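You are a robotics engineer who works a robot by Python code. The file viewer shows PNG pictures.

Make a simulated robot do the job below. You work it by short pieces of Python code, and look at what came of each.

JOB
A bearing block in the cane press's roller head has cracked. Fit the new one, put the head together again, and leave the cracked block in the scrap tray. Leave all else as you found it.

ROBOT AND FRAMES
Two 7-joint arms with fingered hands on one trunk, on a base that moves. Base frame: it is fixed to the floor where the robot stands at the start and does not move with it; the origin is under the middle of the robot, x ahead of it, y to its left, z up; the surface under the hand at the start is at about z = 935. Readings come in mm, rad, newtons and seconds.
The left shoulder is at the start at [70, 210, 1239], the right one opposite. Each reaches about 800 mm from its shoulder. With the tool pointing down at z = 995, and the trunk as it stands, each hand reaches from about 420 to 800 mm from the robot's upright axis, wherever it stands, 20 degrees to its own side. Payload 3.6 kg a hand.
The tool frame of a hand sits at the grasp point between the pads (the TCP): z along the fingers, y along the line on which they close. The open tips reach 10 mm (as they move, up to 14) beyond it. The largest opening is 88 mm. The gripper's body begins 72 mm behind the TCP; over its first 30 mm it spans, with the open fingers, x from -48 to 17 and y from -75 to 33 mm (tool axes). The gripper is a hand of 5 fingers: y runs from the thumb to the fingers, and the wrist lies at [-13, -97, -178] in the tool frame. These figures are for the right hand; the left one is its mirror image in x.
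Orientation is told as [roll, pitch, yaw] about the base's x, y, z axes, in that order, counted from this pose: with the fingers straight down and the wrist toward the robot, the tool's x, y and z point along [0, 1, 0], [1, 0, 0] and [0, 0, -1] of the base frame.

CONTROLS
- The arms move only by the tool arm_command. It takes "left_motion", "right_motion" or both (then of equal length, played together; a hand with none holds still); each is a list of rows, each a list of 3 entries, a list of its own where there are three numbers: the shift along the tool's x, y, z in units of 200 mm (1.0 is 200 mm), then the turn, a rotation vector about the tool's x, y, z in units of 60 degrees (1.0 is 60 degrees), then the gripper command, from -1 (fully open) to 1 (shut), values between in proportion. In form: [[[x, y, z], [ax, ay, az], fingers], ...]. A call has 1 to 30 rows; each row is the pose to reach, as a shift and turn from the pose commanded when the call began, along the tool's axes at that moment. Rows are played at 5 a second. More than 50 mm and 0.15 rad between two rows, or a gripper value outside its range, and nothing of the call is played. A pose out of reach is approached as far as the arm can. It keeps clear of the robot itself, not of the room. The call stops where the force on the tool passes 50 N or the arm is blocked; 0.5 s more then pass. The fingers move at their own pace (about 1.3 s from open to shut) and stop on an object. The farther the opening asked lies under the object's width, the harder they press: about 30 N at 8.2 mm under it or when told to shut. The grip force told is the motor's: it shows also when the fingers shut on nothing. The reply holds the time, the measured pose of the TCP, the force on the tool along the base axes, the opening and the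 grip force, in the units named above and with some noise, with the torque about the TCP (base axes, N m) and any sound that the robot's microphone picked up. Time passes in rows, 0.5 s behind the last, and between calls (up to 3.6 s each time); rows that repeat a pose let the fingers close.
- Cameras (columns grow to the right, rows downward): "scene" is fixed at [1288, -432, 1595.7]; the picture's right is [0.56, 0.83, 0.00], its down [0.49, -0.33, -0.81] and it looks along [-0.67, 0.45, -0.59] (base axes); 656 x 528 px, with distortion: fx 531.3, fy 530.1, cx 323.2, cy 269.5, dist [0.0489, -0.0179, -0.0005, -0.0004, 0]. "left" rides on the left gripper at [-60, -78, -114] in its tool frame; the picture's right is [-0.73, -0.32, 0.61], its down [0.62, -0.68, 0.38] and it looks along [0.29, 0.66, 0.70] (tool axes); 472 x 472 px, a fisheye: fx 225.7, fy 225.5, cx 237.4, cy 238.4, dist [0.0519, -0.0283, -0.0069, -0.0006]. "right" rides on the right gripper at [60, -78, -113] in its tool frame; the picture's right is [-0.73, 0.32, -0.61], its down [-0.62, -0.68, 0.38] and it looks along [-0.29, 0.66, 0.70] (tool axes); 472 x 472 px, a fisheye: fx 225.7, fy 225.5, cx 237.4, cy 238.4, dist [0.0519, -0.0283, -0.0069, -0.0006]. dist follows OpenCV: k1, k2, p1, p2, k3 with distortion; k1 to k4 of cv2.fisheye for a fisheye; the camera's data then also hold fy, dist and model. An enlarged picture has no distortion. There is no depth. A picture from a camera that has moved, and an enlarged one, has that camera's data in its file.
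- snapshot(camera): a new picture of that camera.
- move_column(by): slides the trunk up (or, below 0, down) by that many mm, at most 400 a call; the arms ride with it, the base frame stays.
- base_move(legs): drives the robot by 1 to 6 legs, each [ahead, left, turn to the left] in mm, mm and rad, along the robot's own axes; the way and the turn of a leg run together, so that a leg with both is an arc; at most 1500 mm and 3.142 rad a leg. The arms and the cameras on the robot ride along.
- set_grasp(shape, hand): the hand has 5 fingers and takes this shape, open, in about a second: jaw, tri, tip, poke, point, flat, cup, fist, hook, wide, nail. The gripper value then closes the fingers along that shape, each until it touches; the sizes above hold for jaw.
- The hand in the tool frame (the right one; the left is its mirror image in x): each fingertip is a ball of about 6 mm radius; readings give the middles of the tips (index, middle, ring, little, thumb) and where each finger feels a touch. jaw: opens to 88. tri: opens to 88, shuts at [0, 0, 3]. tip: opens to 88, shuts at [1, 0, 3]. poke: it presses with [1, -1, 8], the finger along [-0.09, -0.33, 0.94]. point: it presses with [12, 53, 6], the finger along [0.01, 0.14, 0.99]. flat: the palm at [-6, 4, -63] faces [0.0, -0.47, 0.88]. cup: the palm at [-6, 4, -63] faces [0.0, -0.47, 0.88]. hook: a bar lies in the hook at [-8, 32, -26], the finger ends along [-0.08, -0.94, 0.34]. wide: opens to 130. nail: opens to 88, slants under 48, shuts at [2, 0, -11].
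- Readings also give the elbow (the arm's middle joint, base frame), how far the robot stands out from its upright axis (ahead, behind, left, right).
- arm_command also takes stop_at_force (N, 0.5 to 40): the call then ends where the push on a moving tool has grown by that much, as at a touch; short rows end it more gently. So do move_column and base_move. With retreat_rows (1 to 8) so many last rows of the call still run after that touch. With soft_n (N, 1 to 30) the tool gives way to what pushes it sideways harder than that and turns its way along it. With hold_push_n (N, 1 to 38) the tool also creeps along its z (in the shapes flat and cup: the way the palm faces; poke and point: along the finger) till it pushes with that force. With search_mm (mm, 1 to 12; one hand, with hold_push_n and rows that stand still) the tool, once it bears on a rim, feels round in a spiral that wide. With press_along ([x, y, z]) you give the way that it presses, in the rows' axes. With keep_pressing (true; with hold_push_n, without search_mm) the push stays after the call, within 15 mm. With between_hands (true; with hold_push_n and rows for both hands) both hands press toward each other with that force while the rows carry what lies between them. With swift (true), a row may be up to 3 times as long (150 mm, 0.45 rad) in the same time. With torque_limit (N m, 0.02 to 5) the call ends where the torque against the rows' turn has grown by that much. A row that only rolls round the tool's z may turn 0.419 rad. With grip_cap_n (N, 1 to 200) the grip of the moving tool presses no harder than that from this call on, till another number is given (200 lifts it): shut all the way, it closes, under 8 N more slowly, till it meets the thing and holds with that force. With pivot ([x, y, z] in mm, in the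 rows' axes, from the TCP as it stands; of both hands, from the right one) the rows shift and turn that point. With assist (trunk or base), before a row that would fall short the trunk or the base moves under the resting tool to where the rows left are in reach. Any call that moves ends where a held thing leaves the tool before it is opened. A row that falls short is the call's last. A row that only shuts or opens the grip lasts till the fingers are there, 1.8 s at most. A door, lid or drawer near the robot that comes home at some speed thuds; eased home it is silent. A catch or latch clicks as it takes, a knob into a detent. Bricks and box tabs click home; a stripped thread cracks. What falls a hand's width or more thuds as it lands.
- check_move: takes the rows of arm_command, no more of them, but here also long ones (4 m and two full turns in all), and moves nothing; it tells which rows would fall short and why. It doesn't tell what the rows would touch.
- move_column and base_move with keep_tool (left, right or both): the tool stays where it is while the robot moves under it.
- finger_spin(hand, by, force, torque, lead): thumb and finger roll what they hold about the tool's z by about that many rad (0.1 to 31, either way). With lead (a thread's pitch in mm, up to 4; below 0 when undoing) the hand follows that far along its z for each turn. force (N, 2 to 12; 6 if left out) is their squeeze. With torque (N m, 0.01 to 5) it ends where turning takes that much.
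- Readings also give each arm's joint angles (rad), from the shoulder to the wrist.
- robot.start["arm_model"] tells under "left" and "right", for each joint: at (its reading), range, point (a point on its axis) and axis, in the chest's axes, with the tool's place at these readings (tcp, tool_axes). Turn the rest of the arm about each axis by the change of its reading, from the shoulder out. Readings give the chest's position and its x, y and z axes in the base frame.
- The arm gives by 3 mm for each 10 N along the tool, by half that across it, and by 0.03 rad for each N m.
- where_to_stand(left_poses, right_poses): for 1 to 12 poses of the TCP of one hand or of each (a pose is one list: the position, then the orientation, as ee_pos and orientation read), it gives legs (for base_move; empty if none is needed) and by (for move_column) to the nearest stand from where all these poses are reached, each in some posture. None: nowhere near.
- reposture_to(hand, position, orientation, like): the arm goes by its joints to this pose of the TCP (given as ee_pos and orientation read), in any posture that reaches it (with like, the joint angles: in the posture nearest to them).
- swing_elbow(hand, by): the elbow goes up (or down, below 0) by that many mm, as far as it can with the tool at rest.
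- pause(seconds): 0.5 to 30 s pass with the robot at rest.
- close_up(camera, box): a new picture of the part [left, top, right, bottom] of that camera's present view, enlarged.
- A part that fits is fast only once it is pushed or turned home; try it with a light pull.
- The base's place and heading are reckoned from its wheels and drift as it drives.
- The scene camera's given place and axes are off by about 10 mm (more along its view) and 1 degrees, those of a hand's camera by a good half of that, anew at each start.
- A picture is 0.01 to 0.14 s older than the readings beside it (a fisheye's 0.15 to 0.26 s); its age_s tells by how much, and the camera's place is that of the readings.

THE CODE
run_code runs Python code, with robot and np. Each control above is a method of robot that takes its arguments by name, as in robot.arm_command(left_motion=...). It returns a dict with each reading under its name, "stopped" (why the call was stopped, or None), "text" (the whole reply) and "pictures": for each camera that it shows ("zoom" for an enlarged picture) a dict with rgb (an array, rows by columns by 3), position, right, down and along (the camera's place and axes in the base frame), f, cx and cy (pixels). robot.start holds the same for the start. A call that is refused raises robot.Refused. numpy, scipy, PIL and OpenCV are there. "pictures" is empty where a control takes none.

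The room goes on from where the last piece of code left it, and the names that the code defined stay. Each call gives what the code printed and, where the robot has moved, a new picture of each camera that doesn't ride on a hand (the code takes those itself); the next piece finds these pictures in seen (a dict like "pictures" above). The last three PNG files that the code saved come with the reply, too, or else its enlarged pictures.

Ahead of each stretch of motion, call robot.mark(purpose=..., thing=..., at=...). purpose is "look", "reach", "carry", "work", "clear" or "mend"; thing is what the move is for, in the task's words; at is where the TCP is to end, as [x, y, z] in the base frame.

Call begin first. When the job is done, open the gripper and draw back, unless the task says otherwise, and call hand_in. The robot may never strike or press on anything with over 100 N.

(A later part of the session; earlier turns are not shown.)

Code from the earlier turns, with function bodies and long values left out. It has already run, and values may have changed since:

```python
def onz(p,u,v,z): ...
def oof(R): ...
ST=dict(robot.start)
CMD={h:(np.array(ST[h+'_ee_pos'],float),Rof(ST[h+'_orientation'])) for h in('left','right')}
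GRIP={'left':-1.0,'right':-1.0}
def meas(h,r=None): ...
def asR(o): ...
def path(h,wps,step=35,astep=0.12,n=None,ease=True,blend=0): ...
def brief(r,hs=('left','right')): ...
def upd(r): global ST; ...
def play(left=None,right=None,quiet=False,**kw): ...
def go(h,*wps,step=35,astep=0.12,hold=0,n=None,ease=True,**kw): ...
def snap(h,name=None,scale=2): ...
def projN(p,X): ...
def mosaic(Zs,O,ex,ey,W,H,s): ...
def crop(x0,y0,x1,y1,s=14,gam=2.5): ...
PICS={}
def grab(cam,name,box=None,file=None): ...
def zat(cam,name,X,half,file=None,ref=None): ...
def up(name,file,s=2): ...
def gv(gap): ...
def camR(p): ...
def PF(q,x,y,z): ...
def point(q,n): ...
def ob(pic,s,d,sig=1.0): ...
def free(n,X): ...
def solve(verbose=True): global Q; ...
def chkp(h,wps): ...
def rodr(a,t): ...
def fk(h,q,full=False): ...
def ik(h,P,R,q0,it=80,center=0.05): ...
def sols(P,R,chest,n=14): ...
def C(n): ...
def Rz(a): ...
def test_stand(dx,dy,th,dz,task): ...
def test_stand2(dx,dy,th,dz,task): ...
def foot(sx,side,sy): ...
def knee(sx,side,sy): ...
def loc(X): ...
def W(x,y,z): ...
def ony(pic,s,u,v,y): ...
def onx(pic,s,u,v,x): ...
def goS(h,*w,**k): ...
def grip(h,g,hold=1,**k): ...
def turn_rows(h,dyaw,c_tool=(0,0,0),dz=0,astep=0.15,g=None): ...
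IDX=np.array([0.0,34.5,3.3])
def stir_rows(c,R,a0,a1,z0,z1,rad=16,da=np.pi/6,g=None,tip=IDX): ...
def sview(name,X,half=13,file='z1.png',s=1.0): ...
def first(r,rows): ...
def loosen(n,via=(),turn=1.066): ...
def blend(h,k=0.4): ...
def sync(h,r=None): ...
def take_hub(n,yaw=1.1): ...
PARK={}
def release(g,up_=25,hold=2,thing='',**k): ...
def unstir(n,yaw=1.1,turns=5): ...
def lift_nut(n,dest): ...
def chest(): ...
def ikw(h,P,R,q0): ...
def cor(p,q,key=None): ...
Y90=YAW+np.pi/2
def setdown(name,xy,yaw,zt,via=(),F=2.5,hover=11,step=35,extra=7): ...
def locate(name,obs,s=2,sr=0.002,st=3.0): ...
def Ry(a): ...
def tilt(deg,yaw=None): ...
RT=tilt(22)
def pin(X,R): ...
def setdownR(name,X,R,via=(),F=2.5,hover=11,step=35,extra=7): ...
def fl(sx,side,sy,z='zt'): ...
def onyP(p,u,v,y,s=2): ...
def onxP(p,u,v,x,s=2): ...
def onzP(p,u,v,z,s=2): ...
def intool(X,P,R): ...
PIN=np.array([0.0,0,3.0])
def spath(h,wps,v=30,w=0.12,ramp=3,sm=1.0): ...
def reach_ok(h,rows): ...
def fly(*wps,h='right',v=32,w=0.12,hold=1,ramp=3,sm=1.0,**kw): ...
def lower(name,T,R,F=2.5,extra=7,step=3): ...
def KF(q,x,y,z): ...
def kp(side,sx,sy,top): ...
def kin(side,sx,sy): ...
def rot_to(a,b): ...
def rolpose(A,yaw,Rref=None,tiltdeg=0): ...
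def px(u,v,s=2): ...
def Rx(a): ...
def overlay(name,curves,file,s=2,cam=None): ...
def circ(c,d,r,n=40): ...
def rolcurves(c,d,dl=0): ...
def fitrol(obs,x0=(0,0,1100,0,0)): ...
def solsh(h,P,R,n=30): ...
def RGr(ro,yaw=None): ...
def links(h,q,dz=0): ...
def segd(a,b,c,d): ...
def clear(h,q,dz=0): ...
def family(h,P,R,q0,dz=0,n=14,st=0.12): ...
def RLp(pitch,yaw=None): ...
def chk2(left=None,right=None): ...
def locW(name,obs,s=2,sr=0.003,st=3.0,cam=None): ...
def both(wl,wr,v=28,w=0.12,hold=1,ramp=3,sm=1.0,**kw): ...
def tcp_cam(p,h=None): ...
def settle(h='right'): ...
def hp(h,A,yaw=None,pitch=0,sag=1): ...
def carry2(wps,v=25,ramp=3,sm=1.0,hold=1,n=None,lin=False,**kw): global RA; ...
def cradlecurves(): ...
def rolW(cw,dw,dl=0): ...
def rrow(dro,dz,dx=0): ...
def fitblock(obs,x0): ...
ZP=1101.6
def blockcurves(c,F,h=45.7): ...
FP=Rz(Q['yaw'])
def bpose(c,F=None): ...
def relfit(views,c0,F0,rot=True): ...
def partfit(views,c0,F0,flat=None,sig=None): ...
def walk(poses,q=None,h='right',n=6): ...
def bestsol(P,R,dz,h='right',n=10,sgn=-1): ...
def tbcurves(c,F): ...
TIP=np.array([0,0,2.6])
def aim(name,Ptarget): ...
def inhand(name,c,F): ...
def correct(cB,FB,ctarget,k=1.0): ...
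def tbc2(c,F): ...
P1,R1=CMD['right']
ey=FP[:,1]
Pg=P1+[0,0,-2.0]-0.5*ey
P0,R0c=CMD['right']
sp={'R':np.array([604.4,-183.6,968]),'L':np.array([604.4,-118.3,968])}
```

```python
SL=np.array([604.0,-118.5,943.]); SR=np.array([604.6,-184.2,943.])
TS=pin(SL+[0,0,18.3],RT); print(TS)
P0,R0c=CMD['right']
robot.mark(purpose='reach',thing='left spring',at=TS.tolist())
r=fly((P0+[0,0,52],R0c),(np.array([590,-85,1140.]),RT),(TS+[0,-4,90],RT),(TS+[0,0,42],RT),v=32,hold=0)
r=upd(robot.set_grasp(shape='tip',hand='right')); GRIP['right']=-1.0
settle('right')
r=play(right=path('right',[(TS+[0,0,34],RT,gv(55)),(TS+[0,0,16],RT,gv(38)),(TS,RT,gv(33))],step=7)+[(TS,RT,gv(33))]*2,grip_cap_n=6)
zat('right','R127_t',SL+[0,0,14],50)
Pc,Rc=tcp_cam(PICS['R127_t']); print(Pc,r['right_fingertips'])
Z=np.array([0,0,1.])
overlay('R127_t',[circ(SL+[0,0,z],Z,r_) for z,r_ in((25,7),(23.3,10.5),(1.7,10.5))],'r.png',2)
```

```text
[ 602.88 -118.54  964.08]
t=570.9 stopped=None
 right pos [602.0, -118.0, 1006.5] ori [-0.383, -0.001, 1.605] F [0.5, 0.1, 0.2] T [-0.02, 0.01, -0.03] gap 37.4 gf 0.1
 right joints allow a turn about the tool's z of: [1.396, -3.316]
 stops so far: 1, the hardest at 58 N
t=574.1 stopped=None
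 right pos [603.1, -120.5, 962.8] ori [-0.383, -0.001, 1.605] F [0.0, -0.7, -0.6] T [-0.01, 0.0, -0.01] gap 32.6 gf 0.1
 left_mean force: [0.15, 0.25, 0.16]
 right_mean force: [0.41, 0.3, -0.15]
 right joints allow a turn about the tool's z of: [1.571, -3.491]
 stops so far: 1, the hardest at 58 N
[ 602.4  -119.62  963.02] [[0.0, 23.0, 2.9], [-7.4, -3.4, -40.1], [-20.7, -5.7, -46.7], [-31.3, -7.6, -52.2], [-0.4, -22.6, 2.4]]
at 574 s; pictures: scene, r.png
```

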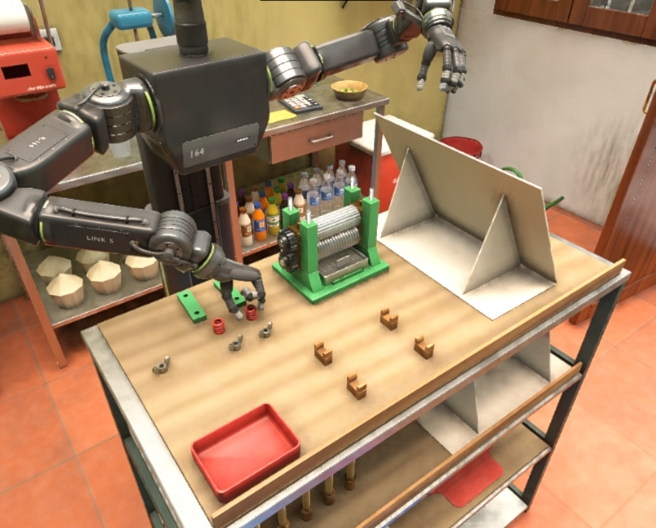

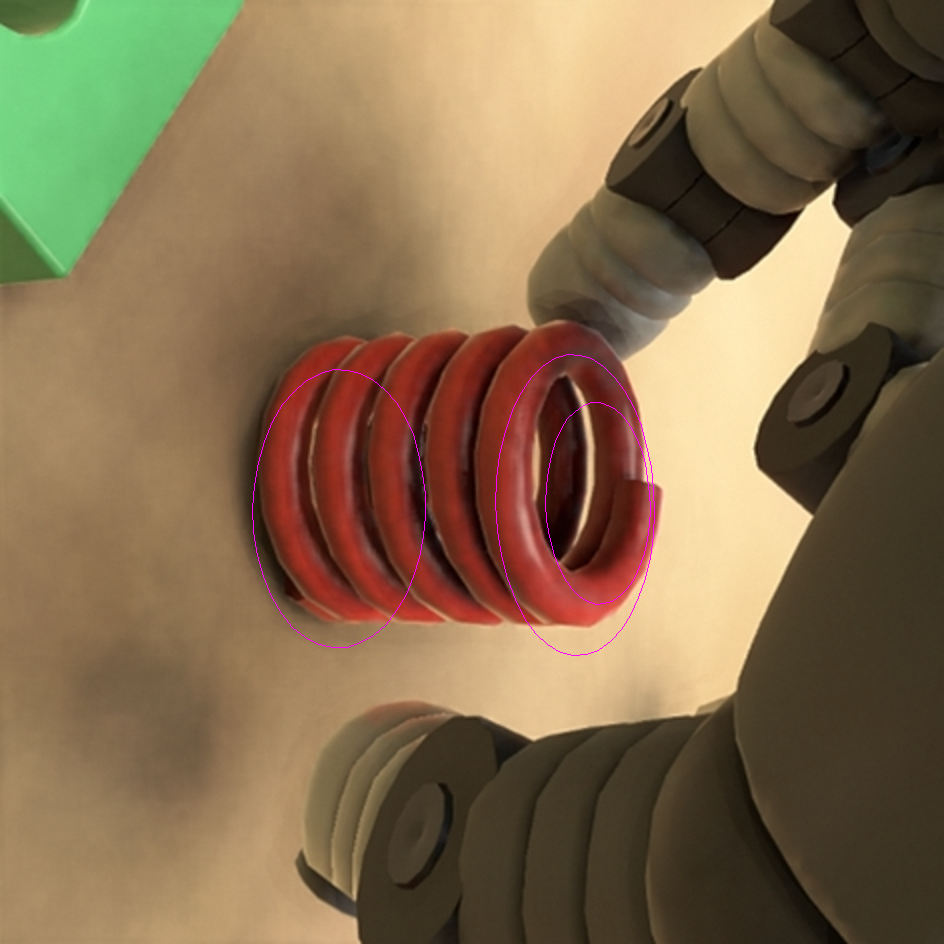

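```python
zat('scene','S_sp1',SL+[0,0,18],16)
Pm,Rm=meas('right')
def ballc(cam,X,r=6): 
    d=X-cam['position']; return circ(X,d/np.linalg.norm(d),r)
T=[Pc+Rc@np.array(t) for t in ([0,22.7,2.7],[0,-22.7,2.2])]
overlay('S_sp1',[circ(SL+[0,0,z],Z,r_) for z,r_ in((25,7),(23.3,10.5),(1.7,10.5))]+[ballc(C('S_sp1'),t) for t in T],'s.png',2)
overlay('R127_t',[ballc(C('R127_t'),t) for t in T],'r.png',2)
```

```text
at 574 s; pictures: s.png, r.png
```

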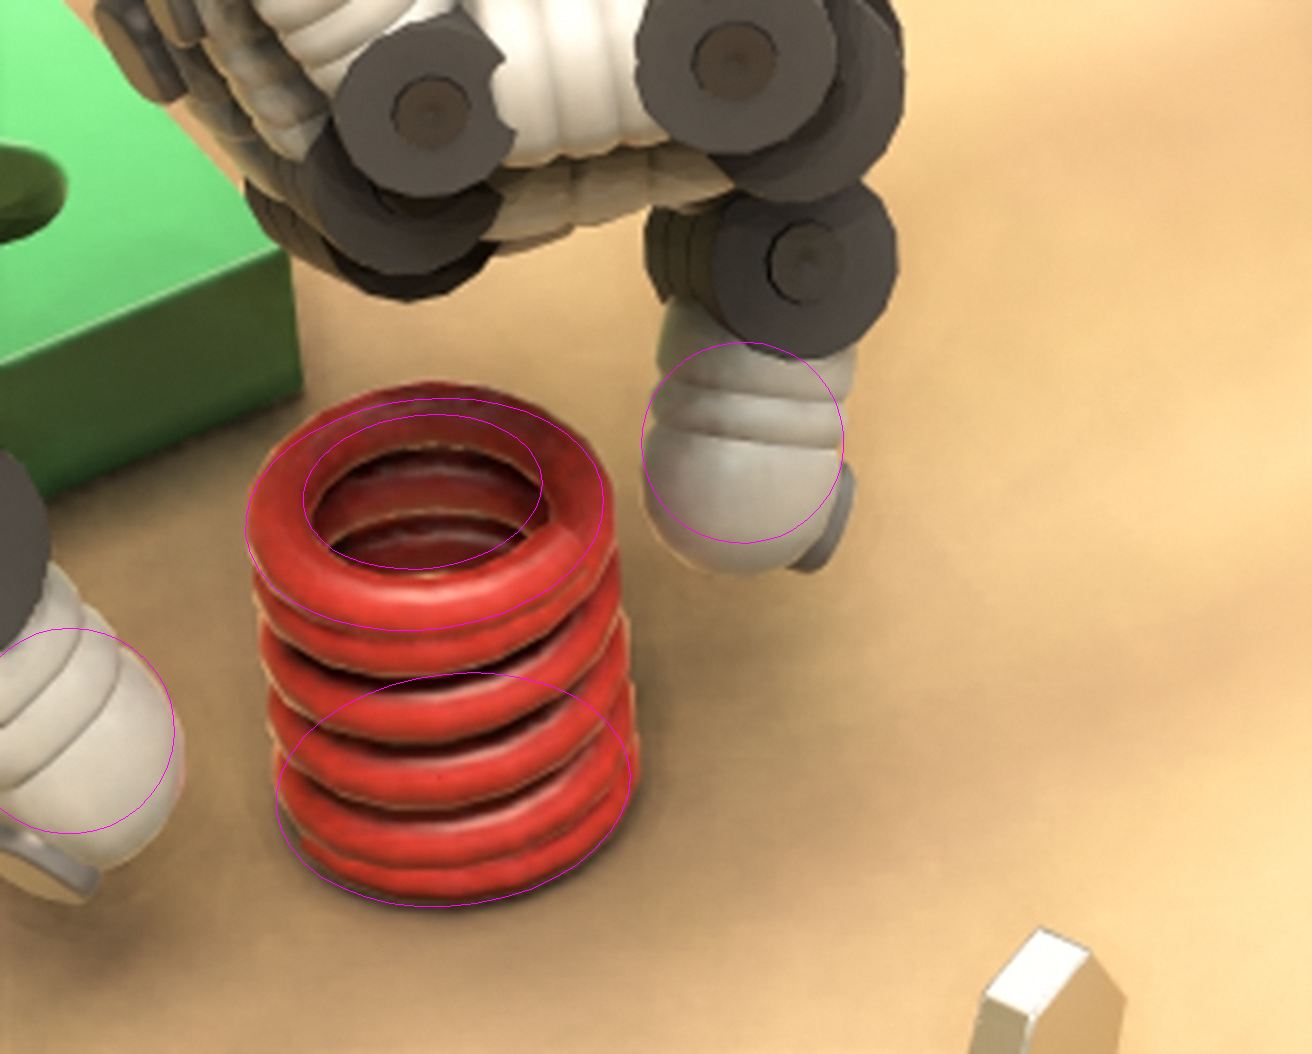

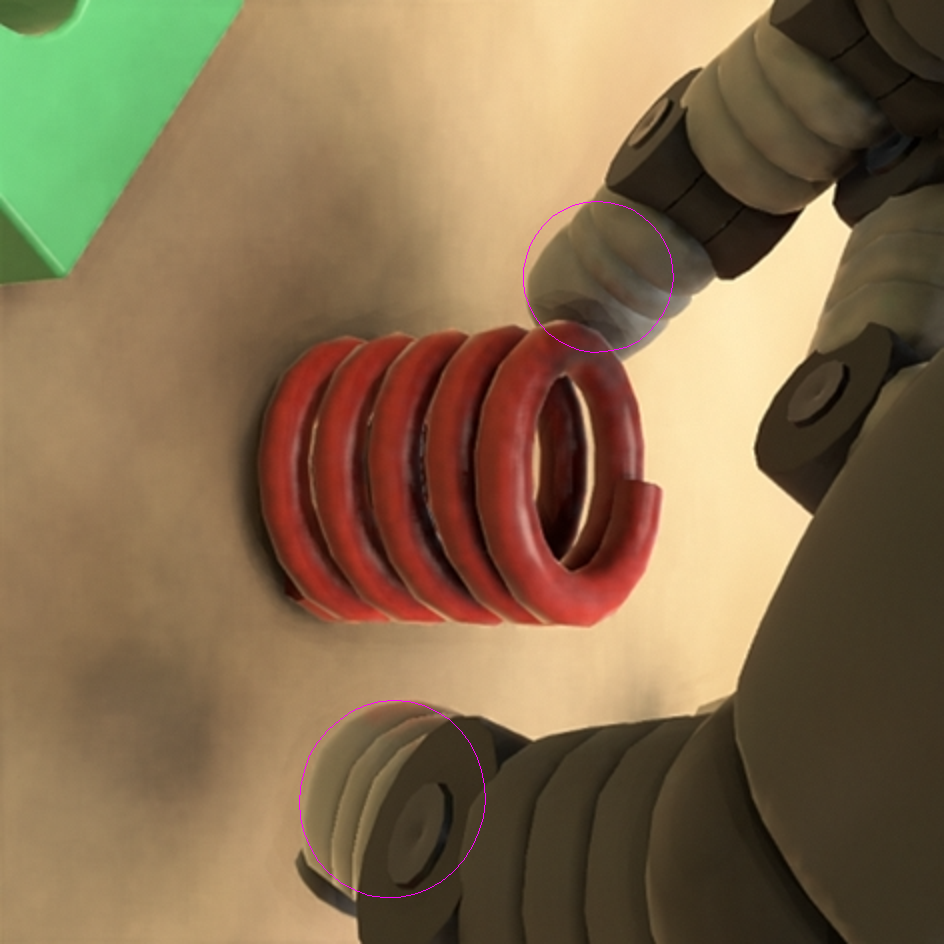

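```python
Pn=CMD['right'][0]+np.array([-1.3,1.6,1.3])
r=play(right=[(Pn,RT,gv(31)),(Pn,RT,gv(28)),(Pn,RT,gv(27))],grip_cap_n=6,quiet=True)
zat('scene','S_sp2',SL+[0,0,18],16); zat('right','R128_t',SL+[0,0,14],50)
Pc,Rc=tcp_cam(PICS['R128_t']); print(Pc,meas('right')[0],r['right_fingertips'])
T=[pin(SL+[0,0,18.3],RT)+RT@np.array(t) for t in ([0,19.7,2.7],[0,-19.7,2.2])]
overlay('S_sp2',[circ(SL+[0,0,z],Z,r_) for z,r_ in((23.3,10.5),(1.7,10.5))]+[ballc(C('S_sp2'),t) for t in T],'s.png',1)
Sx=Pc+RT@PIN-[0,0,18.3]
overlay('R128_t',[circ(Sx+[0,0,z],Z,r_) for z,r_ in((23.3,10.5),(1.7,10.5))],'r.png',2)
```

```text
[ 601.35 -118.24  964.15] [ 601.  -117.9  966.2] [[-0.6, 19.0, 3.8], [-7.4, -3.4, -40.1], [-20.7, -5.7, -46.7], [-31.3, -7.6, -52.2], [0.2, -20.2, 1.8]]
at 575 s; pictures: scene, s.png, r.png
```

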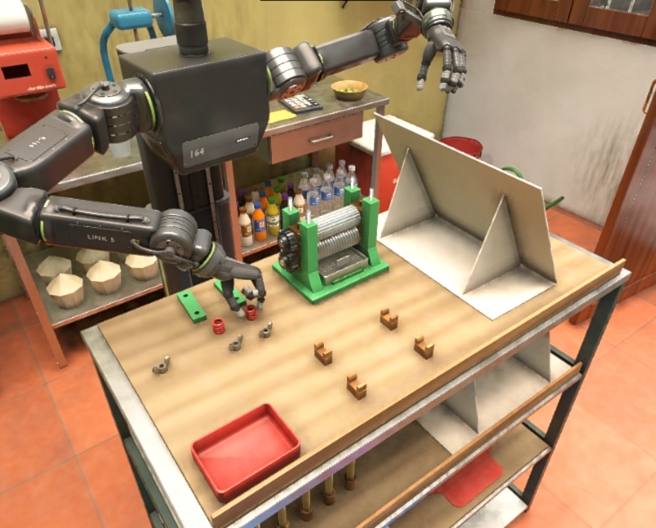

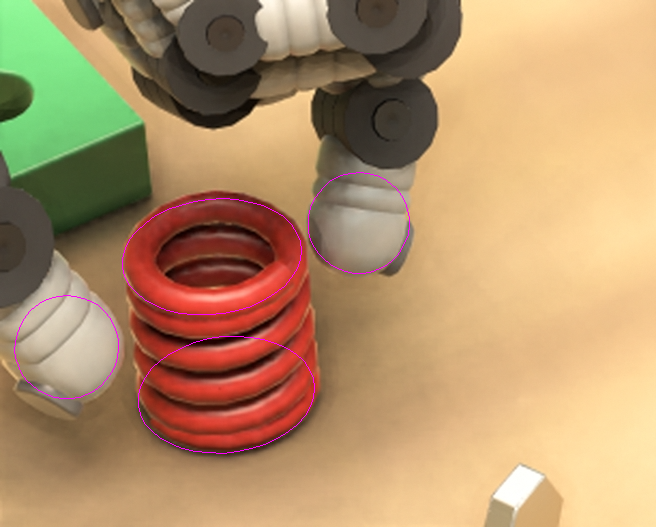

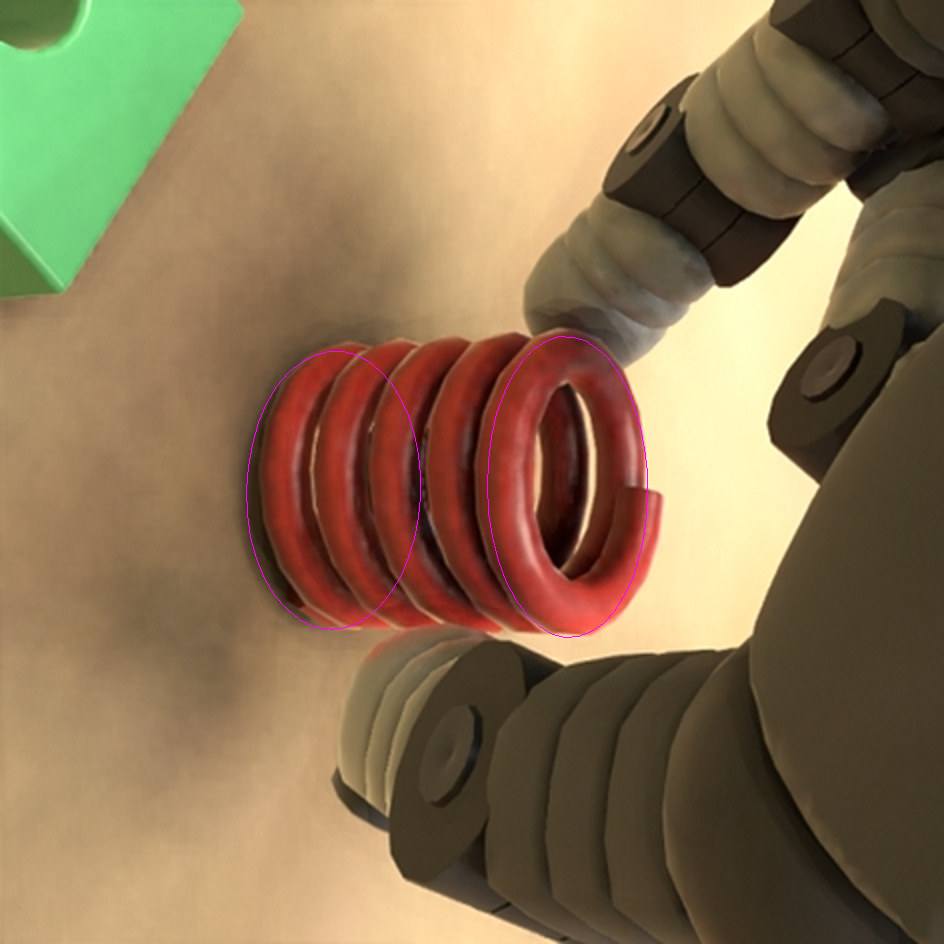

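```python
r=grip('right',1,hold=2,grip_cap_n=6); print(r['right_fingertips'])
assert 15<r['right_finger_gap']<22
P0,R0c=CMD['right']
TH=pin(W(0,75.3,1094+18.3),RT)
robot.mark(purpose='carry',thing='left spring',at=(TH-[0,0,16]).tolist())
r=fly((P0+[0,0,45],RT),(np.array([585,-75,1150.]),RT),(np.array([570,20,1178.]),RT),(TH+[0,-12,48],RT),(TH,RT),v=30,hold=2,grip_cap_n=6)
zat('right','R129_t',W(0,75.3,1098),55); up('R129_t','r.png',2)
zat('scene','S_sp3',W(0,75.3,1100),22); up('S_sp3','s.png',2)
zat('left','L22_t',W(0,75.3,1098),24); up('L22_t','l.png',2)
```

```text
t=576.7 stopped=None
 right pos [601.0, -117.9, 966.1] ori [-0.383, -0.001, 1.605] F [0.5, -0.2, 0.4] T [0.03, 0.02, 0.01] gap 18.7 gf 5.9
 left_mean force: [-0.16, -0.11, -0.12]
 right_mean force: [0.04, -0.11, 0.03]
 right_touch: [[1.2, 9.9, 2.4], None, None, None, [1.1, -11.1, 1.6]]
 right joints allow a turn about the tool's z of: [1.571, -3.491]
 stops so far: 1, the hardest at 58 N
[[0.2, 13.7, 3.5], [-7.0, -3.5, -46.2], [-21.2, -6.0, -51.8], [-29.8, -7.3, -56.3], [-0.3, -15.9, 1.4]]
t=581.4 stopped=None
 right pos [560.8, 167.1, 1113.8] ori [-0.383, -0.001, 1.605] F [-1.0, -0.4, -0.7] T [-0.03, 0.0, 0.04] gap 18.4 gf 5.3
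 left_mean force: [0.0, 0.08, -0.03]
 right_mean force: [0.14, 0.14, -0.36]
 right_touch: [[0.9, 10.3, 3.4], None, None, None, [0.6, -11.4, 2.3]]
 right joints allow a turn about the tool's z of: [1.745, -1.571]
 stops so far: 1, the hardest at 58 N
at 581 s; pictures: scene, r.png, s.png, l.png
```

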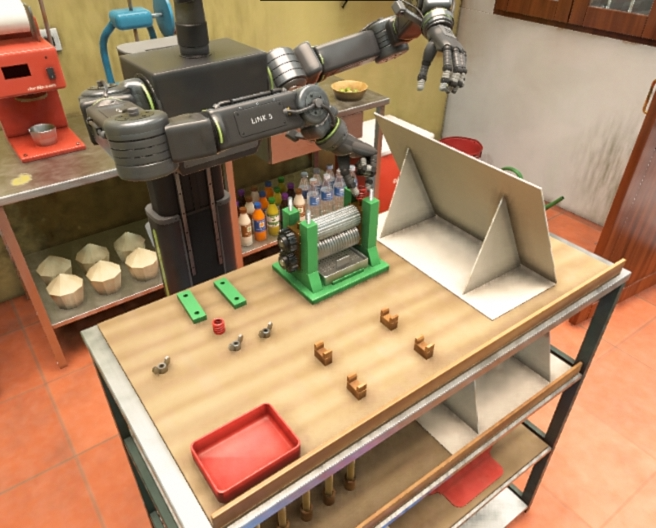

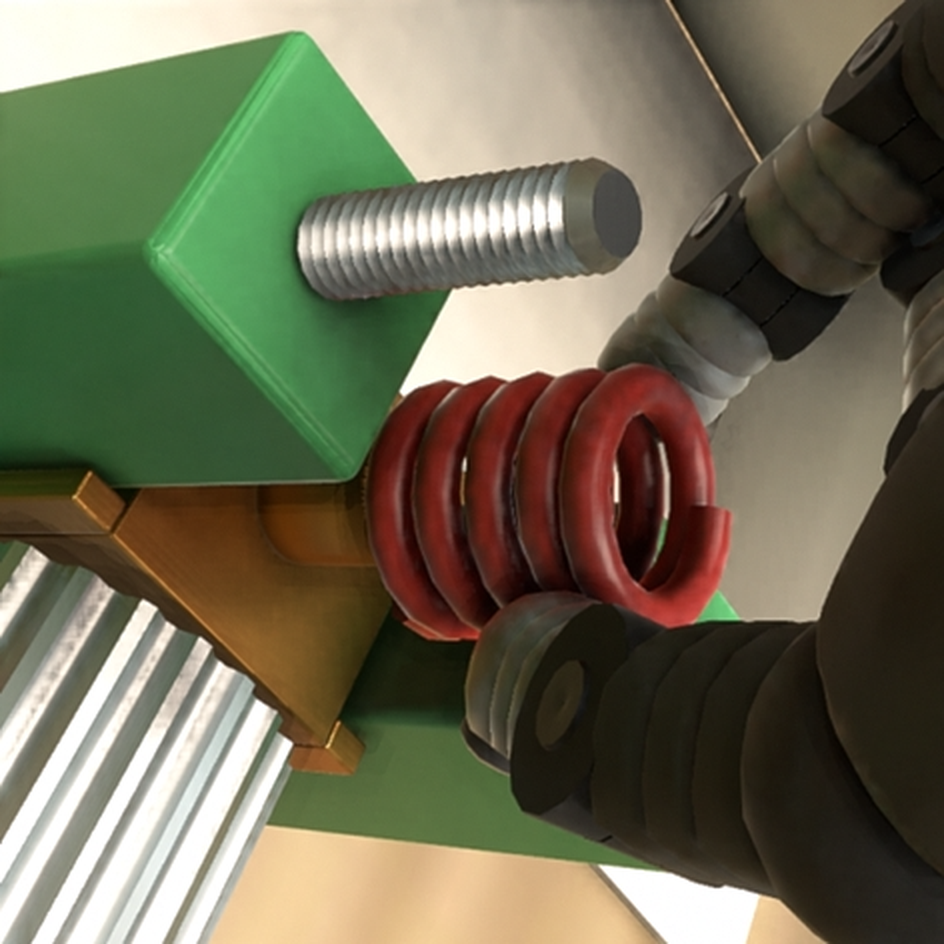

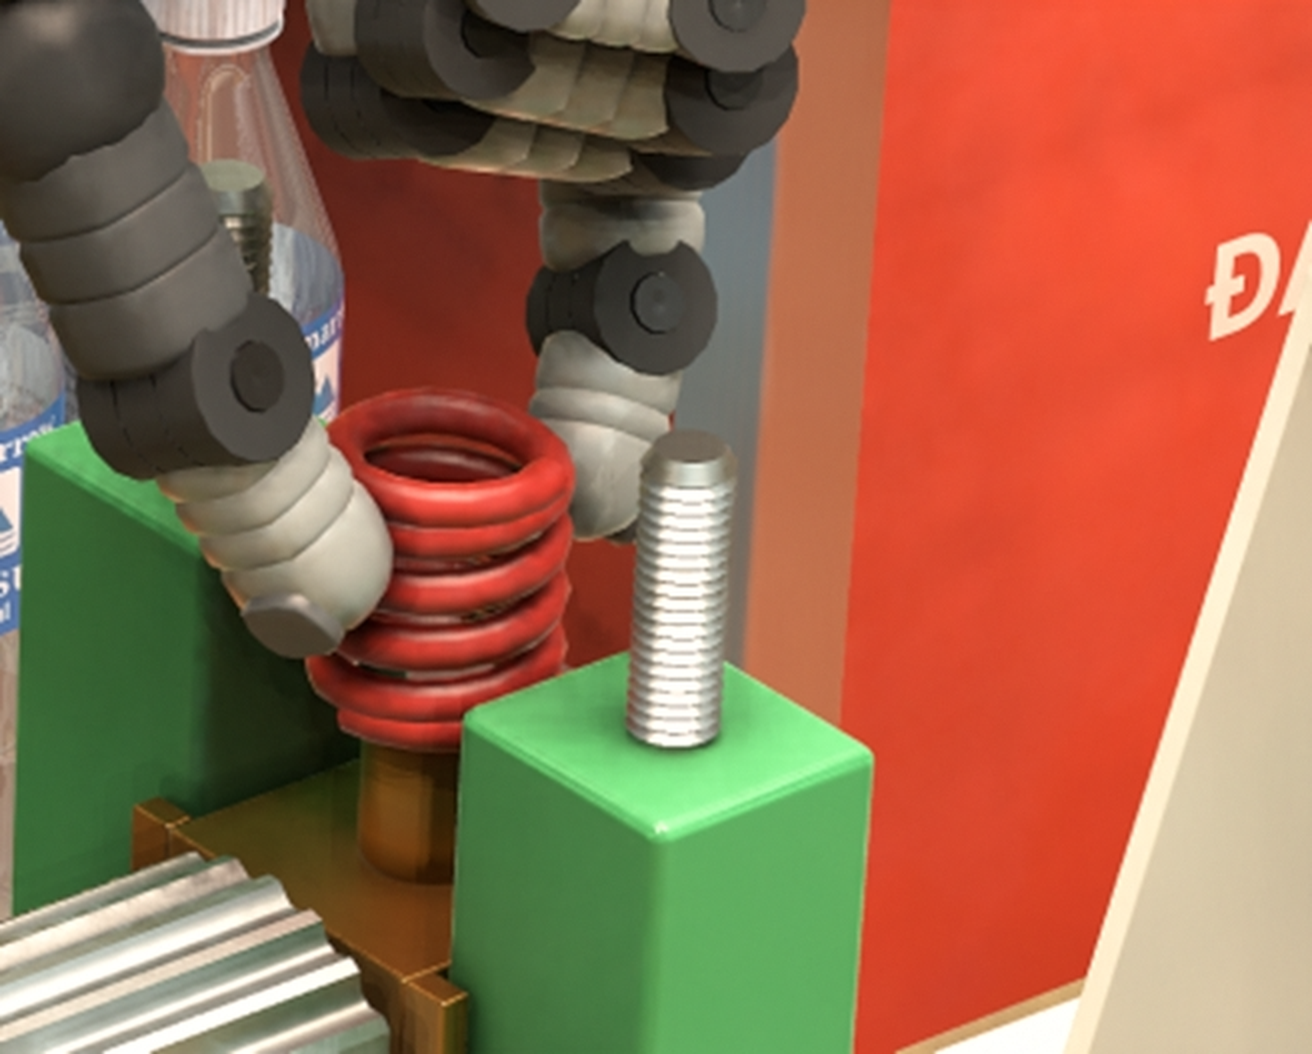

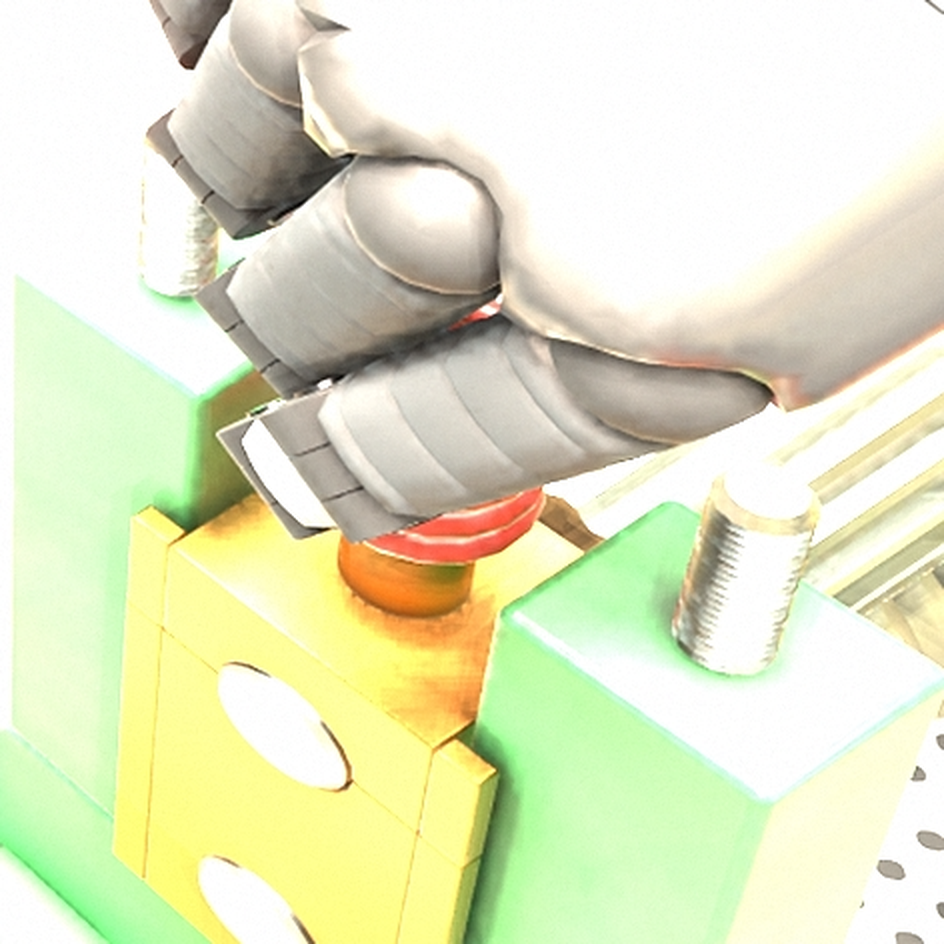

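```python
def side(cam,uv,c,s=2):
    """signed horizontal distance of the sight line through uv from the vertical axis at c; its normal; height there"""
    X=onz(cam,*px(*uv,s),c[2]); d=X-cam['position']; h=d[:2]/np.linalg.norm(d[:2]); n=np.array([h[1],-h[0]])
    t=(np.array(c[:2])-cam['position'][:2])@h/np.linalg.norm(d[:2])
    return float((cam['position'][:2]-np.array(c[:2]))@n),n,cam['position'][2]+t*d[2]
cP=W(0,75.3,1090)
for nm,pts in (('R129_t',[(450,380),(455,640),(330,566),(640,364),(670,630)]),('S_sp3',[(308,675),(567,650),(575,470),(360,800)]),('L22_t',[(338,560),(472,580),(545,505)])):
    for uv in pts:
        d,n,z=side(C(nm),uv,cP); print(nm,uv,round(d,2),n.round(2),round(z,1))
```

```text
R129_t (450, 380) -9.64 [ 0.69 -0.72] 1095.1
R129_t (455, 640) 12.12 [ 0.55 -0.83] 1096.1
R129_t (330, 566) 6.18 [ 0.59 -0.81] 1080.9
R129_t (640, 364) -9.94 [ 0.69 -0.72] 1114.9
R129_t (670, 630) 10.79 [ 0.56 -0.83] 1117.3
S_sp3 (308, 675) -10.82 [0.62 0.79] 1093.6
S_sp3 (567, 650) 10.8 [0.64 0.77] 1097.0
S_sp3 (575, 470) 10.61 [0.64 0.77] 1113.9
S_sp3 (360, 800) -5.95 [0.62 0.78] 1081.8
L22_t (338, 560) -6.15 [-0.81 -0.58] 1075.2
L22_t (472, 580) 5.94 [-0.84 -0.54] 1078.1
L22_t (545, 505) 10.62 [-0.85 -0.52] 1095.7
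at 581 s; pictures: none, as the robot has not moved
```

```python
P0,R0c=CMD['right']; Pn=P0+[-0.7,0.55,-1.5]
robot.mark(purpose='work',thing='left spring',at=(Pn-[0,0,15]).tolist())
r=go('right',(Pn,RT),(Pn-[0,0,17],RT),step=2.5,ease=False,stop_at_force=2)
zat('right','R130_t',W(0,75.3,1090),55); up('R130_t','r.png',2)
zat('scene','S_sp4',W(0,75.3,1095),22); up('S_sp4','s.png',1)
zat('left','L23_t',W(0,75.3,1090),24); up('L23_t','l.png',1)
print(tcp_cam(PICS['R130_t'])[0],tcp_cam(PICS['R129_t'])[0])
```

```text
t=583.9 stopped=stopped in row 8 (right hand): the force on the tool changed by as much as was asked; the commanded pose now lies on the row's line, as far along as the tool got
 right pos [558.5, 167.0, 1098.2] ori [-0.383, -0.001, 1.605] F [-0.7, 0.6, 0.8] T [0.02, 0.0, 0.01] gap 18.4 gf 5.6
 right_touch: [[1.0, 10.8, 3.0], None, None, None, [0.3, -10.8, 1.6]]
 right joints allow a turn about the tool's z of: [1.745, -1.571]
 stops so far: 1, the hardest at 58 N
 stopped in row 8 (right hand): the force on the tool changed by as much as was asked; the commanded pose now lies on the row's line, as far along as the tool got
[ 558.86  166.56 1097.29] [ 559.72  165.77 1113.33]
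at 584 s; pictures: scene, r.png, s.png, l.png
```

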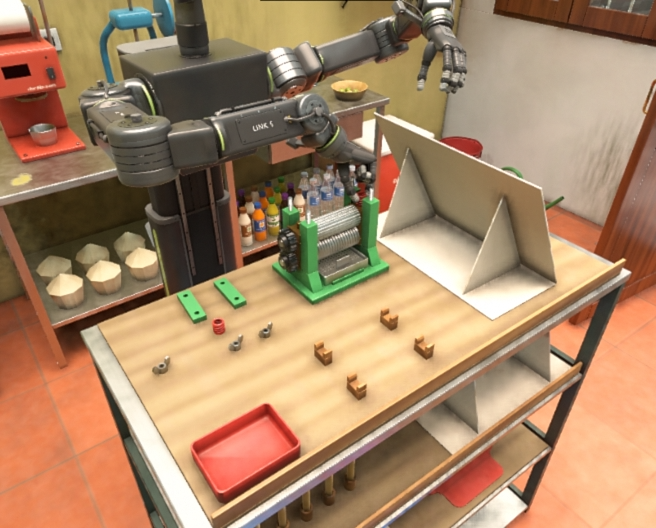

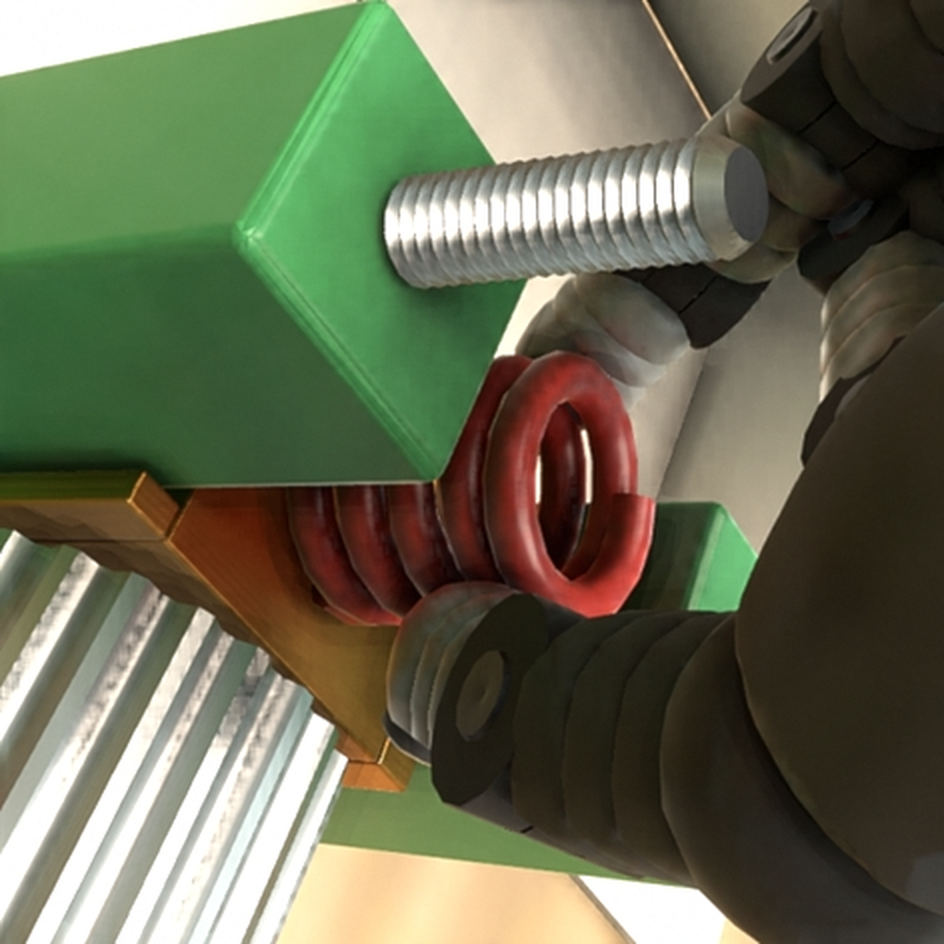

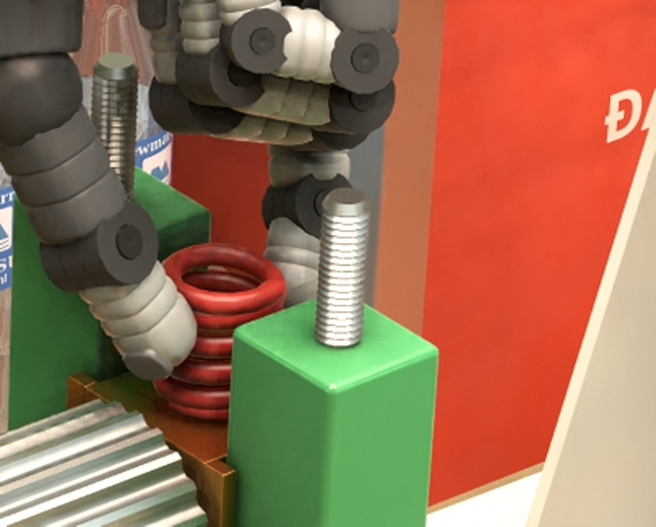

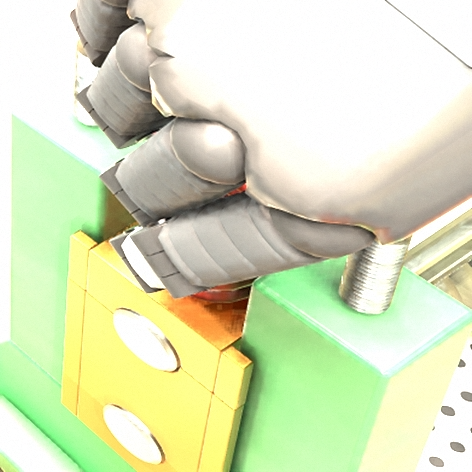

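```python
settle('right'); P0,R0c=CMD['right']
robot.mark(purpose='clear',thing='left spring',at=(P0+[0,0,50]).tolist())
play(right=[(P0,RT,gv(24)),(P0,RT,gv(29)),(P0+[0,0,2],RT,gv(31))],grip_cap_n=6,quiet=True)
TS=pin(SR+[0,0,18.3],RT)+[-0.6,0.7,0.5]
robot.mark(purpose='reach',thing='right spring',at=TS.tolist())
r=fly((P0+[0,0,62],RT,gv(33)),(np.array([570,10,1165.]),RT),(np.array([592,-125,1105.]),RT),(TS+[0,0,45],RT),(TS,RT,gv(33)),v=32,hold=2)
def sprcheck(S,k,half):
    zat('scene','S_sp%d'%k,S+[0,0,18],18); zat('right','R%d_t'%k,S+[0,0,14],50)
    Pc,Rc=tcp_cam(PICS['R%d_t'%k]); print(Pc,meas('right')[0],ST['right_fingertips'])
    T=[pin(S+[0,0,18.3],RT)+RT@np.array(t) for t in ([0,half,2.7],[0,-half,2.2])]
    overlay('S_sp%d'%k,[circ(S+[0,0,z],Z,r_) for z,r_ in((23.3,10.5),(1.7,10.5))]+[ballc(C('S_sp%d'%k),t) for t in T],'s.png',1)
    Sx=Pc+Rc@PIN-[0,0,18.3]
    overlay('R%d_t'%k,[circ(Sx+[0,0,z],Z,r_) for z,r_ in((23.3,10.5),(1.7,10.5))],'r.png',2)
sprcheck(SR,131,22.7)
```

```text
t=590.8 stopped=None
 right pos [603.0, -183.7, 966.9] ori [-0.383, -0.001, 1.605] F [0.5, -0.4, 0.4] T [-0.01, 0.0, 0.01] gap 31.5 gf 0.1
 left_mean force: [-0.1, -0.16, -0.11]
 right_mean force: [0.11, -0.04, -0.08]
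 right joints allow a turn about the tool's z of: [0.349, -3.316]
 stops so far: 1, the hardest at 58 N
[ 602.09 -185.7   966.03] [ 603.  -183.7  966.9] [[0.3, 22.4, 3.6], [-6.5, -3.2, -39.5], [-21.1, -5.9, -45.9], [-30.5, -7.2, -51.8], [-0.6, -22.9, 1.9]]
at 591 s; pictures: scene, s.png, r.png
```

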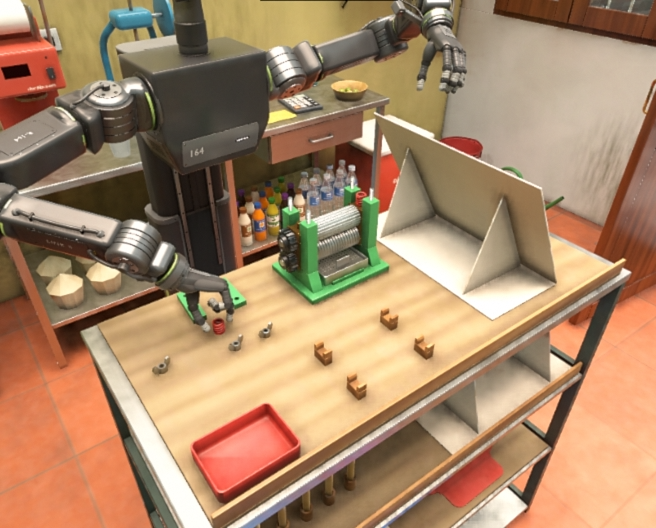

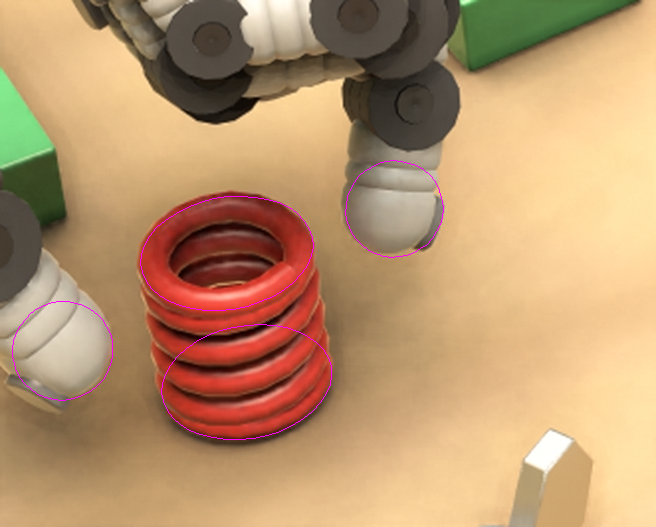

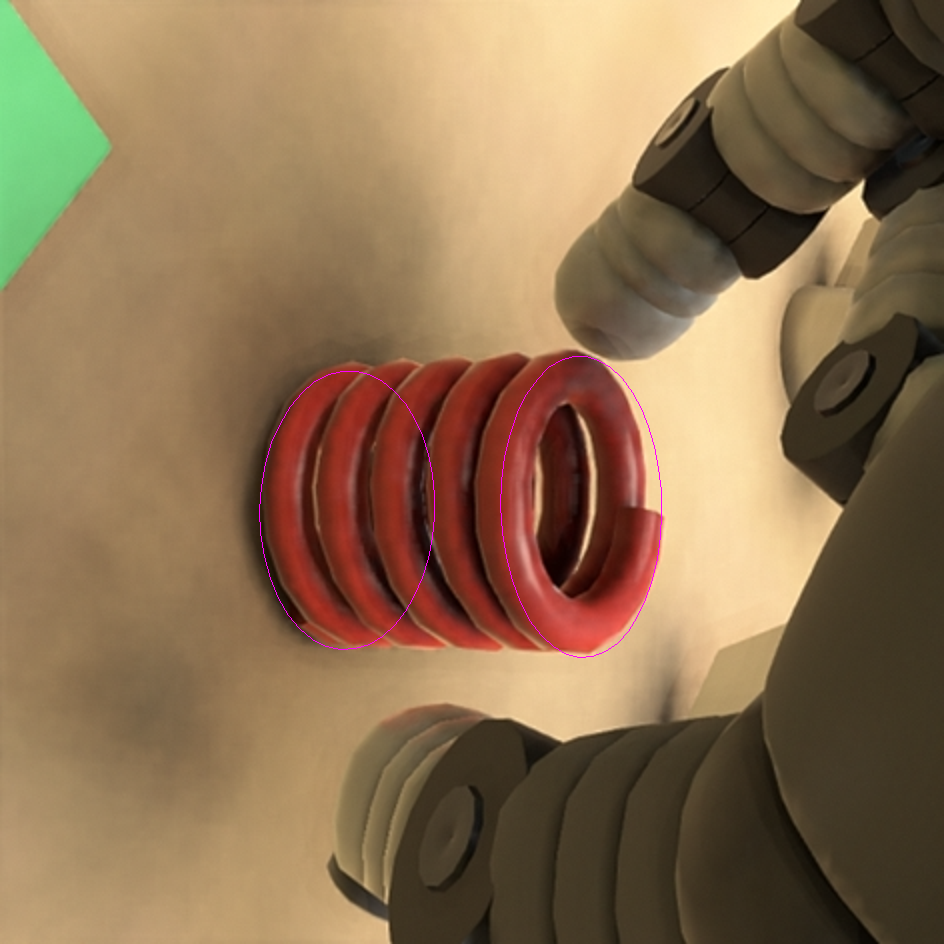

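```python
P0,R0c=CMD['right']; P0=P0+[0,0.2,-0.6]
r=play(right=[(P0,RT,gv(26)),(P0,RT,1),(P0,RT,1),(P0,RT,1)],grip_cap_n=6); print(r['right_fingertips'])
assert 15<r['right_finger_gap']<22
TH=pin(W(0,-75.7,1094+18.3),RT)+[-0.5,0.5,0.5]
robot.mark(purpose='carry',thing='right spring',at=(TH-[0,0,16]).tolist())
r=fly((P0+[0,0,45],RT),(np.array([585,-95,1130.]),RT),(TH+[2,-22,52],RT),(TH+[0,0,30],RT),(TH,RT),v=30,hold=2,grip_cap_n=6)
zat('right','R132_t',W(0,-75.7,1098),55); up('R132_t','r.png',2)
zat('scene','S_sp5',W(0,-75.7,1100),22); up('S_sp5','s.png',2)
zat('left','L24_t',W(0,-75.7,1098),18); up('L24_t','l.png',2)
```

```text
t=592.4 stopped=None
 right pos [603.4, -184.2, 966.6] ori [-0.383, -0.001, 1.605] F [0.2, -0.5, 1.6] T [0.04, 0.0, 0.03] gap 19.7 gf 3.0
 left_mean force: [0.31, -0.18, -0.1]
 right_mean force: [0.22, -0.23, 0.08]
 right_touch: [[0.9, 10.8, 3.2], None, None, None, [1.4, -12.3, 1.3]]
 right joints allow a turn about the tool's z of: [0.349, -3.316]
 stops so far: 1, the hardest at 58 N
[[0.2, 14.2, 3.4], [-7.5, -2.0, -48.8], [-20.6, -4.3, -53.6], [-29.3, -5.9, -58.2], [0.3, -16.2, 1.8]]
t=596.5 stopped=None
 right pos [565.1, 17.6, 1115.4] ori [-0.383, -0.001, 1.605] F [-1.5, 0.2, -0.2] T [0.0, 0.02, 0.01] gap 20.0 gf 2.7
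 left_mean force: [-0.12, -0.08, -0.07]
 right_mean force: [0.11, 0.13, -0.29]
 right_touch: [[-0.3, 9.9, 2.2], None, None, None, [0.9, -12.1, 2.6]]
 right joints allow a turn about the tool's z of: [2.793, -2.793]
 stops so far: 1, the hardest at 58 N
at 597 s; pictures: scene, r.png, s.png, l.png
```

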